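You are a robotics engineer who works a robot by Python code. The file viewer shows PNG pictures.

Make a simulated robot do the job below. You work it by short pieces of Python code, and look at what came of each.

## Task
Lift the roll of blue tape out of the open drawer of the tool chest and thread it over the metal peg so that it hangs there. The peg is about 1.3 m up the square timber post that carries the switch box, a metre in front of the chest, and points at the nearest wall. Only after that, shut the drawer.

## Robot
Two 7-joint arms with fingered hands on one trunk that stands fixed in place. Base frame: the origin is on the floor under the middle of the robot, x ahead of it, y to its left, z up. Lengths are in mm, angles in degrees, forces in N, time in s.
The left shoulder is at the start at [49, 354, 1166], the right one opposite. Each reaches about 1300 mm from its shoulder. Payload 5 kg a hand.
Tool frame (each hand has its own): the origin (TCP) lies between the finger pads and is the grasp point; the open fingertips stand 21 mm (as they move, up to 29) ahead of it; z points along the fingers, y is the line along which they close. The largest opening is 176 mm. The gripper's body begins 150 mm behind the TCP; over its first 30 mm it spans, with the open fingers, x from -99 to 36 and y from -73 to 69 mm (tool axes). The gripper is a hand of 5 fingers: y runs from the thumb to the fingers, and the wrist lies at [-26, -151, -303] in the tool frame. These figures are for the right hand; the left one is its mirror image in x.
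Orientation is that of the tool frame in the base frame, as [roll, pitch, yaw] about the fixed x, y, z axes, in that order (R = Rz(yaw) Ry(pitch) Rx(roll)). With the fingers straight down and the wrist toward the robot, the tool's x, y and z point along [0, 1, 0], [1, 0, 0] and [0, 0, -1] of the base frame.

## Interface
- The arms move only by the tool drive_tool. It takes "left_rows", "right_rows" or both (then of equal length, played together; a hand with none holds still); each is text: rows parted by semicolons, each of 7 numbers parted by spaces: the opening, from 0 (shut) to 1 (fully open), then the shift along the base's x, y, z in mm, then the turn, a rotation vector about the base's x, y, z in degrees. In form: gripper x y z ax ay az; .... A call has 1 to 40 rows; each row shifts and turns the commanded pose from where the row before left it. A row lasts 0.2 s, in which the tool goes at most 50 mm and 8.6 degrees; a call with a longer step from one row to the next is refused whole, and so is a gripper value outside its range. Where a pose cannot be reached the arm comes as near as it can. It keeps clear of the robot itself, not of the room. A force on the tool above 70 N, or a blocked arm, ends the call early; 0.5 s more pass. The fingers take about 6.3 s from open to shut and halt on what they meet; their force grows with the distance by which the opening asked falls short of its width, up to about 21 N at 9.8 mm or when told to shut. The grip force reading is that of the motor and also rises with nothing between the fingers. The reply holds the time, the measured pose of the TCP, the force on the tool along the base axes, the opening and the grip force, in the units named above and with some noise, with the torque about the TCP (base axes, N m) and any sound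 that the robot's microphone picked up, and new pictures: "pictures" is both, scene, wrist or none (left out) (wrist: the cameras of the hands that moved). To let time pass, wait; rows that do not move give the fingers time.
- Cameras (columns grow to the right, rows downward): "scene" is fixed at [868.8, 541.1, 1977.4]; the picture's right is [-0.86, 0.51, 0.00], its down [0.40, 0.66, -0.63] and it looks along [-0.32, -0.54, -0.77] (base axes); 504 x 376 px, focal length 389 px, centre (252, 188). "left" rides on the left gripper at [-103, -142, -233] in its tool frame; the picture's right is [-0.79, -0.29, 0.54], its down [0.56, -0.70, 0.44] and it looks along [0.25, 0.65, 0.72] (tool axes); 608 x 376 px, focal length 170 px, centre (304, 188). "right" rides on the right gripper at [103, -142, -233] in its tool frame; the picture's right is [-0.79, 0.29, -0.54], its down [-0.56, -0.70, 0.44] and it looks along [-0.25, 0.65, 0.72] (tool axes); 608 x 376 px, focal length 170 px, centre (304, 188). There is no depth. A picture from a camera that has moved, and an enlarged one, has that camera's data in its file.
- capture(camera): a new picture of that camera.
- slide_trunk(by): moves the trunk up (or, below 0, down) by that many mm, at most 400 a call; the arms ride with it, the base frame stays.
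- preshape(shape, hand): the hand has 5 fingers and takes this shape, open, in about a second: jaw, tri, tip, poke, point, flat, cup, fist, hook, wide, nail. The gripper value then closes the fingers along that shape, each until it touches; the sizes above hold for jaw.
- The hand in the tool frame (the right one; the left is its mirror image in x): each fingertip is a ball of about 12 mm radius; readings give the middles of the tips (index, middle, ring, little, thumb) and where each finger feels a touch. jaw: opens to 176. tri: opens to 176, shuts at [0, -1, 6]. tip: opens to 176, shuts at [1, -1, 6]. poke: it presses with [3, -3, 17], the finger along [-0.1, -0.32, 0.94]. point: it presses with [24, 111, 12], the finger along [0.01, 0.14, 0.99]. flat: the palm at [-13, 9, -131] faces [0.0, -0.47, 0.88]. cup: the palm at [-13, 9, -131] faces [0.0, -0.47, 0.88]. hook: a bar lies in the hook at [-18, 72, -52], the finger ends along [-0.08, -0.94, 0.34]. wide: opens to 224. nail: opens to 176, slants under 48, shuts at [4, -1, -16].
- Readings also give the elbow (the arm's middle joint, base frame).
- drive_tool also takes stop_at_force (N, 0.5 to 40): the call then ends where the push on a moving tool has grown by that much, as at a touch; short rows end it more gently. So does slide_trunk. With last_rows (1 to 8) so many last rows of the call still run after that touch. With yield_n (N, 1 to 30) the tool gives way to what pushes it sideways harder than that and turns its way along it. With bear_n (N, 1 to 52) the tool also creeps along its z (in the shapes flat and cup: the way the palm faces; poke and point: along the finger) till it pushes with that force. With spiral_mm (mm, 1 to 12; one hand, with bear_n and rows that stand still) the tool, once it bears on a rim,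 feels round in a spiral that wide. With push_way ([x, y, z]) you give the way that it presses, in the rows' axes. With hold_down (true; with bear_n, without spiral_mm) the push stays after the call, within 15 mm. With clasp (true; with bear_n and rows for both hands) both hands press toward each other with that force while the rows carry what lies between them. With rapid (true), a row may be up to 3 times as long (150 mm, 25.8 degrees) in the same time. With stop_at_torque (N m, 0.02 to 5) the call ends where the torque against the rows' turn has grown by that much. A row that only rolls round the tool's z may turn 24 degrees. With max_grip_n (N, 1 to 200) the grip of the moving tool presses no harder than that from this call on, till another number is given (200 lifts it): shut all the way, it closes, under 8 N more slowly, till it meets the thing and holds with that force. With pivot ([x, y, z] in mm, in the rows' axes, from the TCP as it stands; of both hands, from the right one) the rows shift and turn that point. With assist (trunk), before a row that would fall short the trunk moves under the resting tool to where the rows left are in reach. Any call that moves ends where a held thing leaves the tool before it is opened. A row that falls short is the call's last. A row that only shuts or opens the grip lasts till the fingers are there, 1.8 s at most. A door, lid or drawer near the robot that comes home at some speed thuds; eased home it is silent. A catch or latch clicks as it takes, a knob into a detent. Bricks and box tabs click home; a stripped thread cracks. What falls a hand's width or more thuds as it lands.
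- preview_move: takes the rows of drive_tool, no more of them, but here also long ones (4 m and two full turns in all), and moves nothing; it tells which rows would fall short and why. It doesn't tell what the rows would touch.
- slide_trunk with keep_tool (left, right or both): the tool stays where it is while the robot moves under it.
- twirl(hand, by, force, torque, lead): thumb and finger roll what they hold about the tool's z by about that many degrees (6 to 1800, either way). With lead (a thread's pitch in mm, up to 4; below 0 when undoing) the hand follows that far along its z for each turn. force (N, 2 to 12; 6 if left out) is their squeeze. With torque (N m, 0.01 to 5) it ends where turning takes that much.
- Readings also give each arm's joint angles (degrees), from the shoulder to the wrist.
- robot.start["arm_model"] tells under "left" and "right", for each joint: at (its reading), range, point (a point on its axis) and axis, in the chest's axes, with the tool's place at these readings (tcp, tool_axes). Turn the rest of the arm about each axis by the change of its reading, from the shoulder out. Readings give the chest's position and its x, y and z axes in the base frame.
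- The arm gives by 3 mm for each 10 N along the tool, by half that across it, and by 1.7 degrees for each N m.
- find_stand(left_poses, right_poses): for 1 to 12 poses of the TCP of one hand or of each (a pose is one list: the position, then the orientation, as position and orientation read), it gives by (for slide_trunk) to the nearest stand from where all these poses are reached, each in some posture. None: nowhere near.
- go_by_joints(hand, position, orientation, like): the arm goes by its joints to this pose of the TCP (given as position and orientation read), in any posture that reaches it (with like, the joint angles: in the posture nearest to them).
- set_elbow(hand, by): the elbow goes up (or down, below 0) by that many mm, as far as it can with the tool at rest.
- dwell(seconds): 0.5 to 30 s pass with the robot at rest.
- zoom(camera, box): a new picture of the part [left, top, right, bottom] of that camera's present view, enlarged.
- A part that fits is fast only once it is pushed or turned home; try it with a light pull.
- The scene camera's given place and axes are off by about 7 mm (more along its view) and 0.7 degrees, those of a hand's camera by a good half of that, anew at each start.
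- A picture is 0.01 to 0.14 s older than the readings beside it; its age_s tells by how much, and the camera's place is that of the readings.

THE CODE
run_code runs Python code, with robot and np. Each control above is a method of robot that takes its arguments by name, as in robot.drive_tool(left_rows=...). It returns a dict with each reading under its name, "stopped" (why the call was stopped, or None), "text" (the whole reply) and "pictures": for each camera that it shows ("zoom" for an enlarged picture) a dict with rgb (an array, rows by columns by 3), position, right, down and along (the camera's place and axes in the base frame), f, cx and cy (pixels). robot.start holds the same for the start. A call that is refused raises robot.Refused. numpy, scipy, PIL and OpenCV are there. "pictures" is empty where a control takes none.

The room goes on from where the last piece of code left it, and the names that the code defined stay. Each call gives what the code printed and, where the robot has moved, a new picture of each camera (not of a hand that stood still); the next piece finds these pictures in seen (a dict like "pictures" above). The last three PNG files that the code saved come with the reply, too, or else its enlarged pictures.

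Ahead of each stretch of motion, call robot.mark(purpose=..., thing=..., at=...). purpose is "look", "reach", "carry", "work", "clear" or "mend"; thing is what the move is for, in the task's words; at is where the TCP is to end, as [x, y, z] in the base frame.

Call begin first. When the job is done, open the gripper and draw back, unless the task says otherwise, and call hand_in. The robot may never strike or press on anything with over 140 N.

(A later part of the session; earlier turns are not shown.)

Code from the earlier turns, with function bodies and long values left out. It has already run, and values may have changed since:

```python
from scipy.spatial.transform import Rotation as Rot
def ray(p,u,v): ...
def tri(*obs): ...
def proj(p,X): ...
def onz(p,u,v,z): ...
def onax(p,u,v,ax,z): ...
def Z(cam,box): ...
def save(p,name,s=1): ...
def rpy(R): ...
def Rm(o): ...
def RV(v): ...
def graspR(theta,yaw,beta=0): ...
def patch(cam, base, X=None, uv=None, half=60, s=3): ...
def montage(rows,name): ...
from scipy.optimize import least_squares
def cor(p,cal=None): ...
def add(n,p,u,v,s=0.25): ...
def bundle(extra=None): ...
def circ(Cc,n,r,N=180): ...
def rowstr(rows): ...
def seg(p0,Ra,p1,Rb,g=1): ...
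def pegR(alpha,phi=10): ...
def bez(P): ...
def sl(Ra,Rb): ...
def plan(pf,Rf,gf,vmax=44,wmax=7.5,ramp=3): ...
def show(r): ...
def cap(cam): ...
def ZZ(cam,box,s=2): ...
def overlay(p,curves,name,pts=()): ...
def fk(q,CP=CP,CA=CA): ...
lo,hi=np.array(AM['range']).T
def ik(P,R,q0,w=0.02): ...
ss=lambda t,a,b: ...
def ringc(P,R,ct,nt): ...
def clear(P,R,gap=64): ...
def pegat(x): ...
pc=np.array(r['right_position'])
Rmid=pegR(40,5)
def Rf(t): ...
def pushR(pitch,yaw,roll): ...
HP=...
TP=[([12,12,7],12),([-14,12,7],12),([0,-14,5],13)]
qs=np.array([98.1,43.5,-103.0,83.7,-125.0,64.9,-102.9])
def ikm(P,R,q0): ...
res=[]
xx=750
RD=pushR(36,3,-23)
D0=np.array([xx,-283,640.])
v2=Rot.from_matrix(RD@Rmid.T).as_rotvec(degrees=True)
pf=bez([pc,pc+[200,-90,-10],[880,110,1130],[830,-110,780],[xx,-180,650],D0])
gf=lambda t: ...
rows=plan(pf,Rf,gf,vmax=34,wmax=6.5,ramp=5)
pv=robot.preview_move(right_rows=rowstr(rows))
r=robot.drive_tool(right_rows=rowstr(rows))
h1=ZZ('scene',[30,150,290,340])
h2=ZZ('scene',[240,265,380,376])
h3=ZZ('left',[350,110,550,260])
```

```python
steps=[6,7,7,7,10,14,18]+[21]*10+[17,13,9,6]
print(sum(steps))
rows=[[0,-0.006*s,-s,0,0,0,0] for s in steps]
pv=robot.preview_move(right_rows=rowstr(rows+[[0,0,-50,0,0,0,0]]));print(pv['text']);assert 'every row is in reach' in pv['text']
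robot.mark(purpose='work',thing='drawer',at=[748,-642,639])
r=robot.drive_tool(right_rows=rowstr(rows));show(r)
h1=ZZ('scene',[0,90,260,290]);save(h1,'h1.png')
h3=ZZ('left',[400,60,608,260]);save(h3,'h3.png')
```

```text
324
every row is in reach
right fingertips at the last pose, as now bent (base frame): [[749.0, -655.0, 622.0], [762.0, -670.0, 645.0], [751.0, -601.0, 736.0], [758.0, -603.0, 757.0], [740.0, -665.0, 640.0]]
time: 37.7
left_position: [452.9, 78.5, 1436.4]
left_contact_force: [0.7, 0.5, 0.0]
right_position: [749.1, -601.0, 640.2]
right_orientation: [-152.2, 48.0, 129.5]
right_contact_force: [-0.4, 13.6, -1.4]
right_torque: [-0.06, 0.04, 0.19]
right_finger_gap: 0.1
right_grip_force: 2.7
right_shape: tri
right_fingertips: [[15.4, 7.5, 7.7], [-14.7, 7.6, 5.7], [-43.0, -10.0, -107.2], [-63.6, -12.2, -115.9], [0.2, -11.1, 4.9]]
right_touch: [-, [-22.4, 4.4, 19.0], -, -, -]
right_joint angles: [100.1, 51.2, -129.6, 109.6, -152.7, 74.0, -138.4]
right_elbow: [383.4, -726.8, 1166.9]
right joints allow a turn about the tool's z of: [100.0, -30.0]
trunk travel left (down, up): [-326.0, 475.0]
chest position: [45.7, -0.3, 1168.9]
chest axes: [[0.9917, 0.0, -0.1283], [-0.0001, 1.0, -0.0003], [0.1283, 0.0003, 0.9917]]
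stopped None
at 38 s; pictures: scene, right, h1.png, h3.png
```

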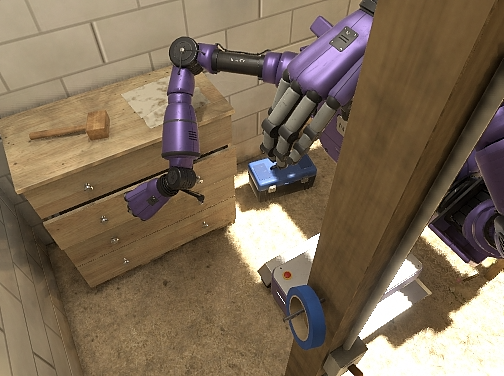

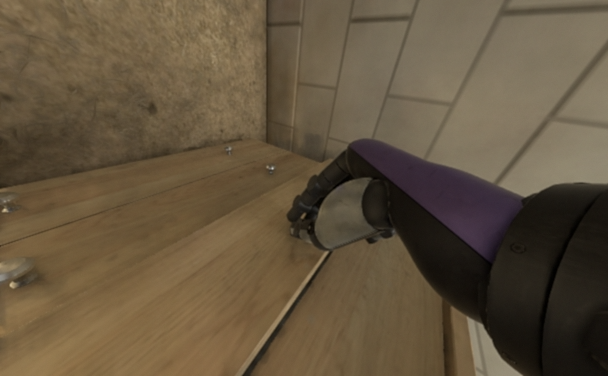

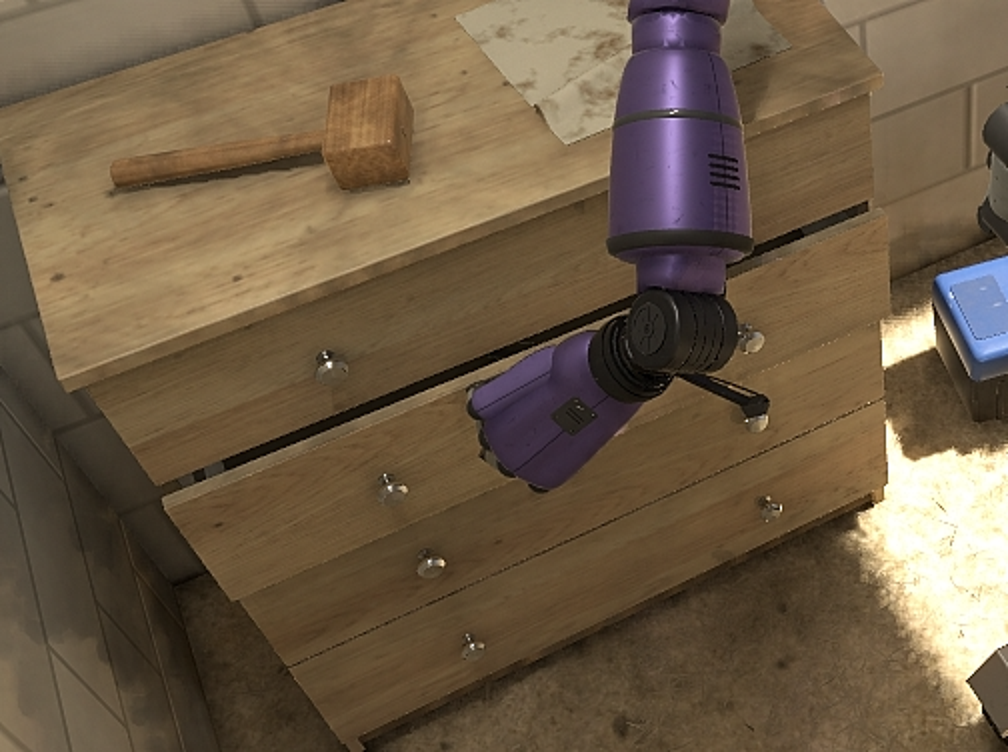

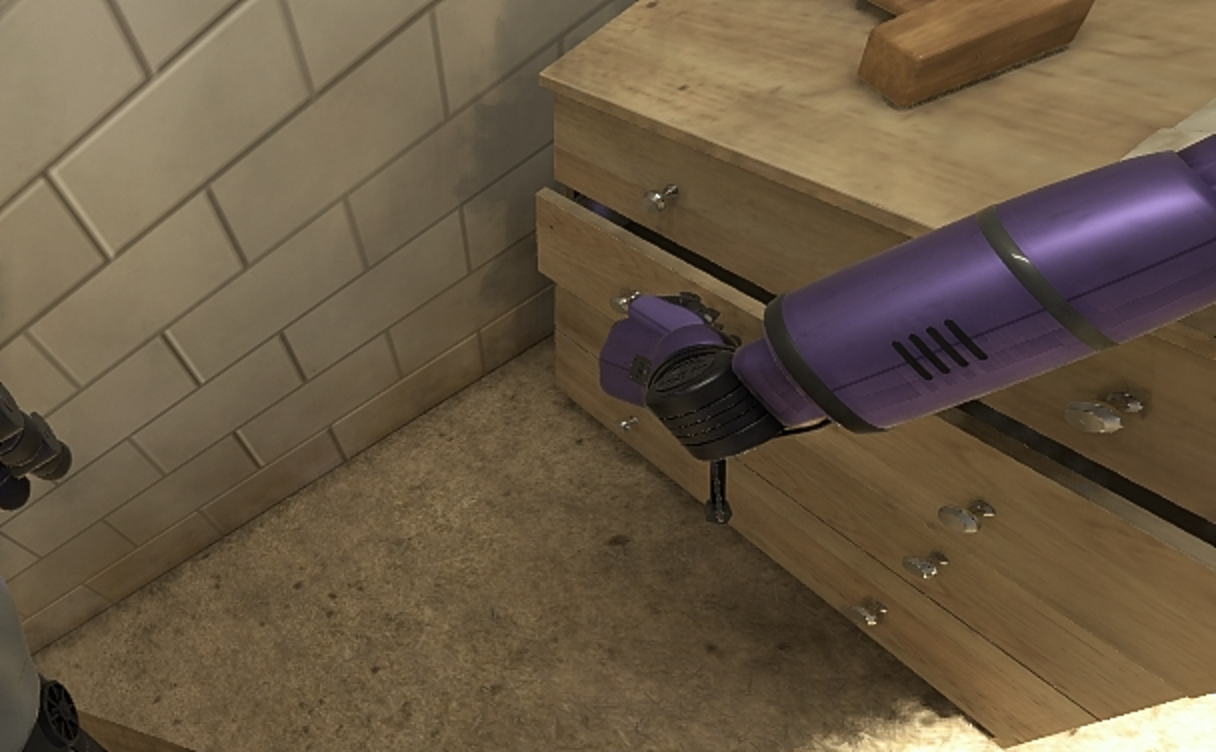

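```python
print(onz(cor(h1),393,494,598.7),onz(cor(h1),331,371,787))
steps=[4,5,5,5,5,4,3,3,2,2,2,2,2,2,2,2]
r=robot.drive_tool(right_rows=rowstr([[0,0,-s,0,0,0,0] for s in steps]),stop_at_force=12);show(r)
h1=ZZ('scene',[0,90,260,290]);save(h1,'h1.png')
h3=ZZ('left',[460,105,562,168]);save(h3,'h3.png')
```

```text
[ 923.8 -606.7  598.7] [ 924.7 -638.5  787. ]
time: 40.5
left_position: [452.9, 78.3, 1436.5]
left_contact_force: [-0.1, 0.7, 0.1]
right_position: [750.3, -632.0, 640.2]
right_orientation: [-152.0, 47.8, 129.6]
right_contact_force: [0.7, 2.7, 1.1]
right_torque: [-0.07, 0.02, 0.05]
right_finger_gap: 0.1
right_grip_force: 3.6
right_shape: tri
right_fingertips: [[15.4, 7.5, 7.7], [-15.8, 8.2, 6.0], [-43.0, -10.0, -107.2], [-63.6, -12.2, -115.9], [0.2, -11.1, 4.9]]
right_touch: [-, [-19.0, 2.1, 16.8], -, -, -]
right_joint angles: [100.7, 54.2, -130.1, 109.1, -153.6, 71.3, -140.3]
right_elbow: [367.0, -740.3, 1164.8]
right joints allow a turn about the tool's z of: [330.0, -30.0]
trunk travel left (down, up): [-328.0, 473.0]
chest position: [45.7, -0.6, 1169.0]
chest axes: [[0.9917, 0.0001, -0.1282], [-0.0001, 1.0, -0.0001], [0.1282, 0.0001, 0.9917]]
heard: click
stopped in row 11 (right hand): the force on the tool changed by as much as was asked; the commanded pose now lies on the row's line, as far along as the tool got
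stopped stopped in row 11 (right hand): the force on the tool changed by as much as was asked; the commanded pose now lies on the row's line, as far along as the tool got
at 40 s; pictures: scene, right, h1.png, h3.png
```

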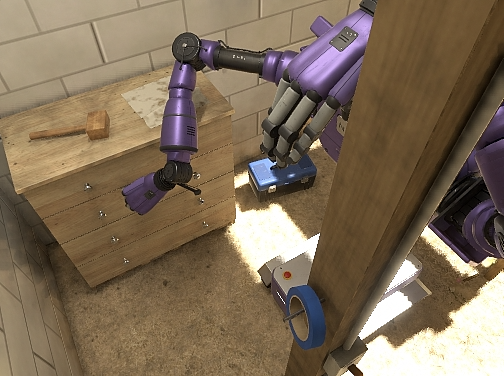

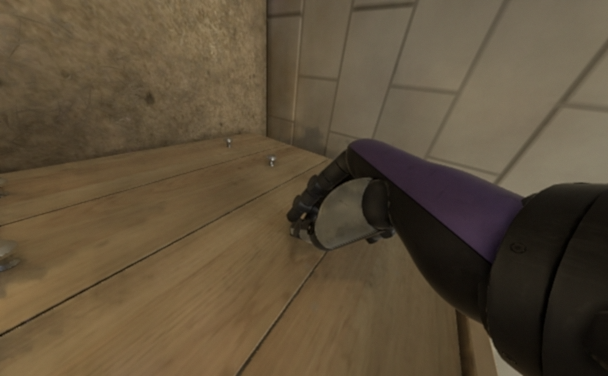

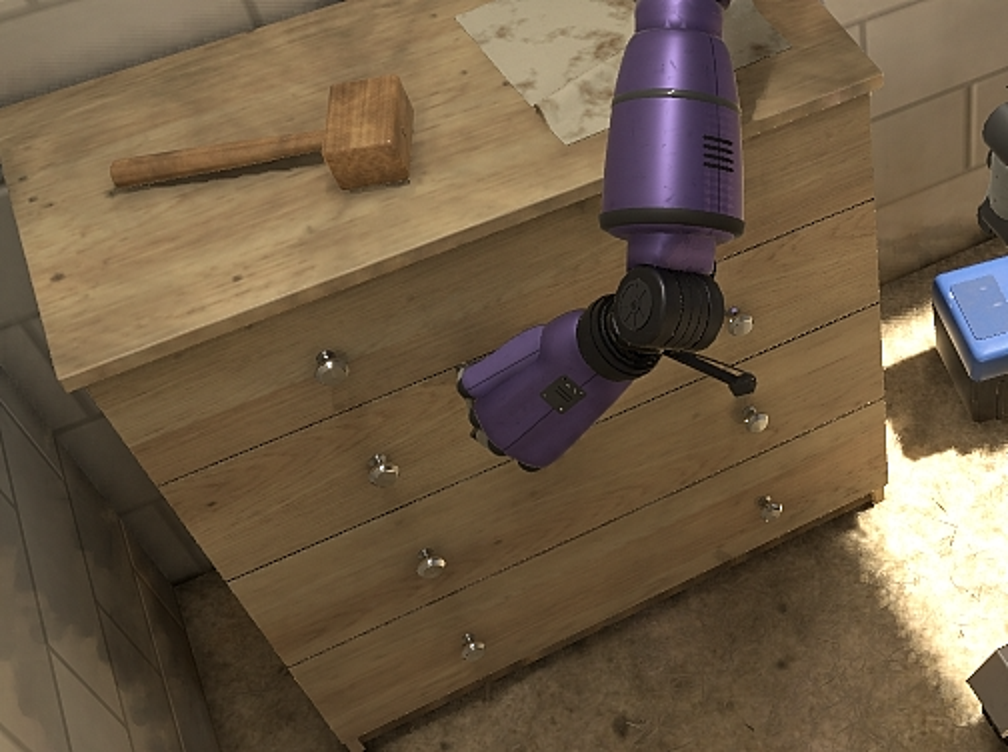

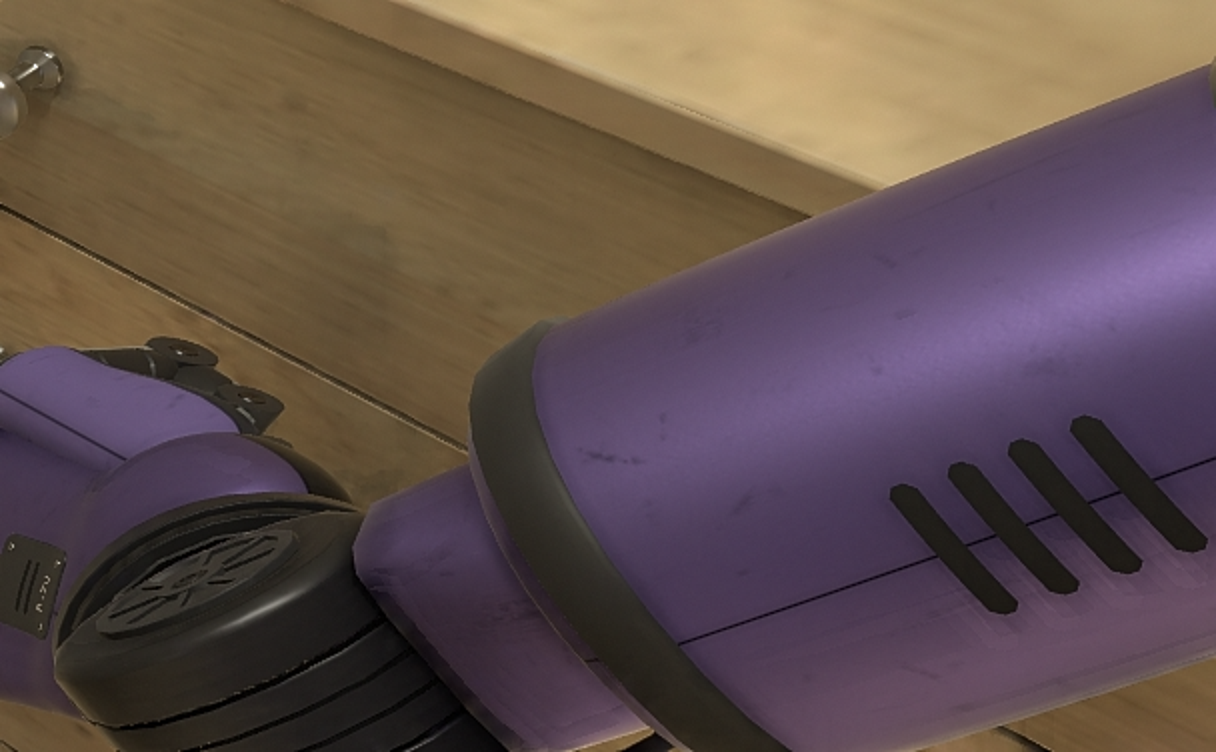

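```python
pc=np.array(r['right_position']);Rc=Rm(r['right_orientation'])
E=np.array([740,-380,760.])
rows=plan(bez([pc,pc+[0,130,10],E]),lambda t:Rc,lambda t:min(1,0.04+1.3*t),vmax=14,ramp=3);print(len(rows))
pv=robot.preview_move(right_rows=rowstr(rows));assert 'every row is in reach' in pv['text']
robot.mark(purpose='clear',thing='drawer',at=E.tolist())
r=robot.drive_tool(right_rows=rowstr(rows));show(r)
h1=ZZ('scene',[20,185,125,263]);save(h1,'h1.png')
h2=ZZ('scene',[240,265,380,376]);save(h2,'h2.png')
h3=ZZ('left',[400,85,502,148]);save(h3,'h3.png')
```

```text
24
time: 45.7
left_position: [452.9, 78.1, 1436.5]
left_contact_force: [0.5, 0.3, 0.3]
right_position: [738.3, -381.4, 759.6]
right_orientation: [-151.8, 48.2, 129.1]
right_contact_force: [0.6, -0.6, 0.1]
right_torque: [0.02, -0.01, 0.0]
right_finger_gap: 169.8
right_grip_force: 0.0
right_shape: tri
right_fingertips: [[14.8, 98.5, 6.3], [-15.4, 101.0, 6.5], [-42.7, -12.0, -97.0], [-63.8, -15.5, -107.2], [0.2, -101.6, 3.8]]
right_joint angles: [103.9, 33.2, -118.2, 114.8, -136.0, 94.3, -133.8]
right_elbow: [482.9, -598.2, 1204.2]
right joints allow a turn about the tool's z of: [80.0, -30.0]
trunk travel left (down, up): [-328.0, 473.0]
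chest position: [45.8, -0.7, 1168.9]
chest axes: [[0.9917, 0.0, -0.1283], [0.0, 1.0, 0.0], [0.1283, 0.0, 0.9917]]
stopped None
at 46 s; pictures: scene, right, h1.png, h2.png, h3.png
```

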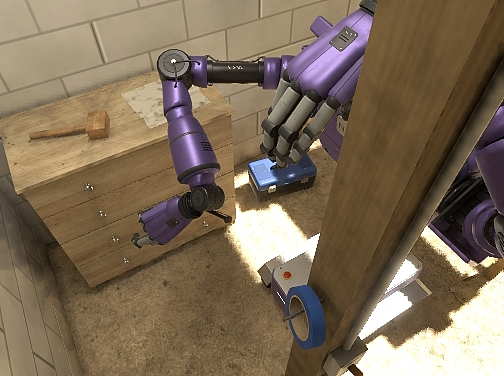

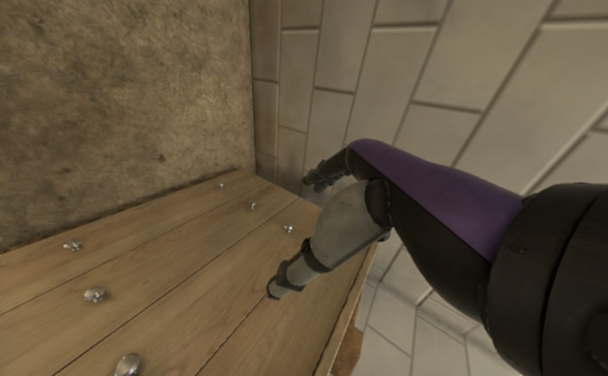

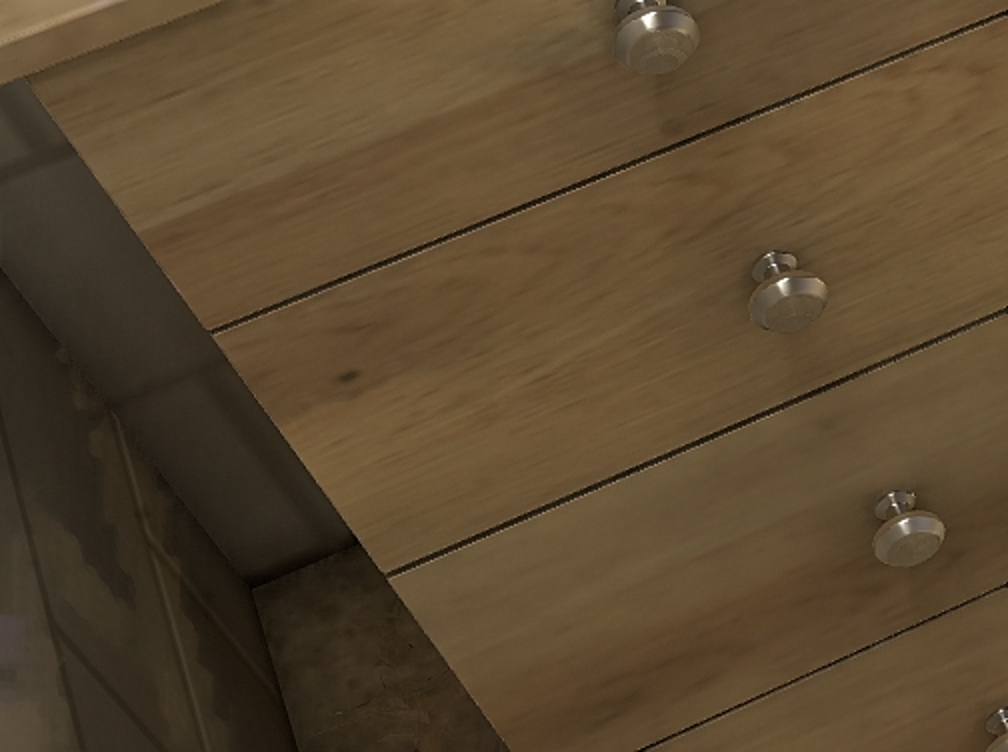

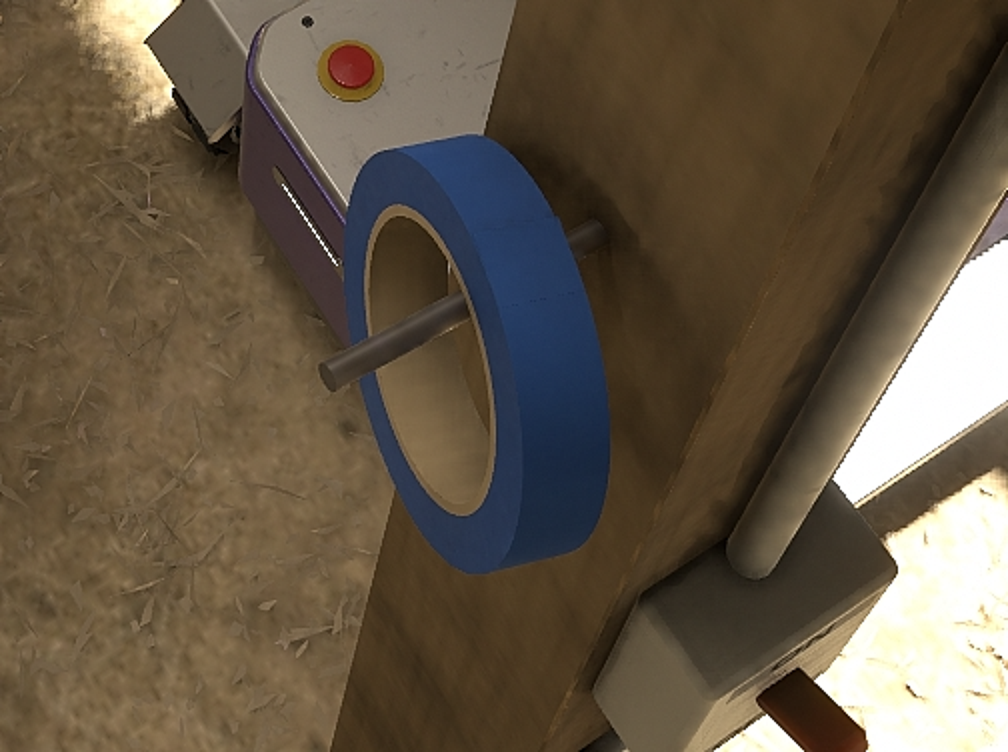

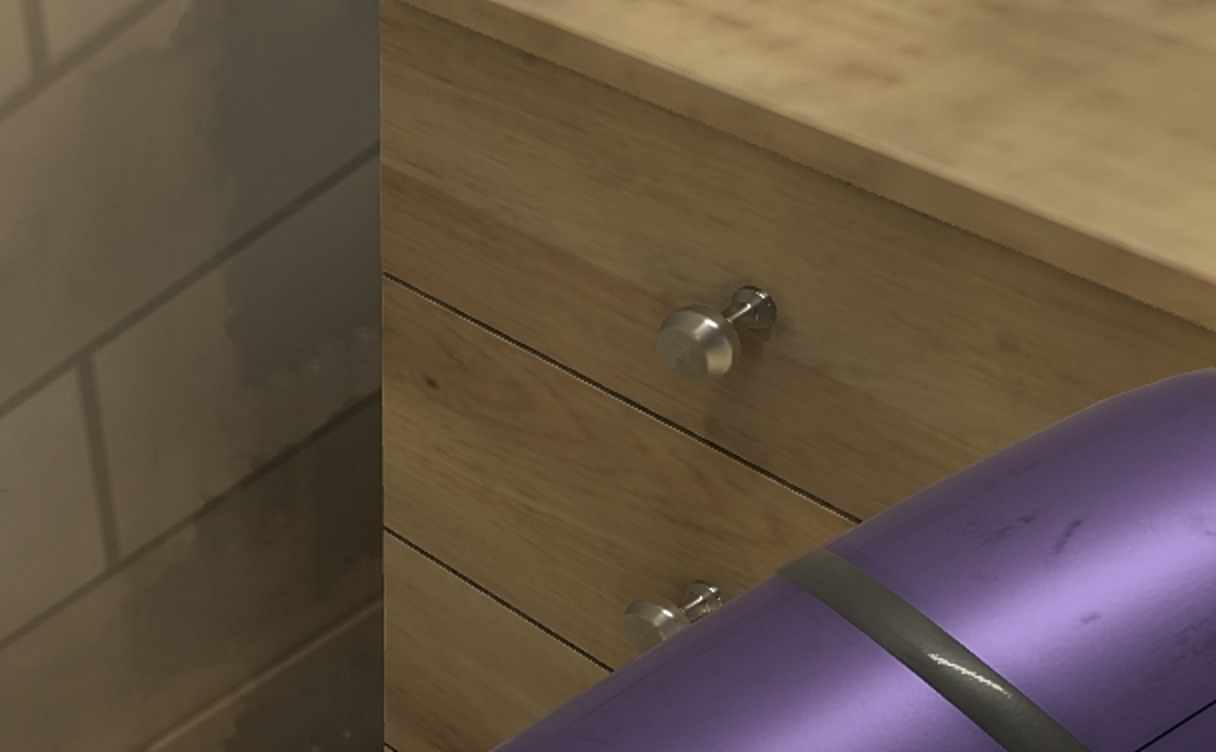

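Request:
hand_in()

```text
Handed in.
```

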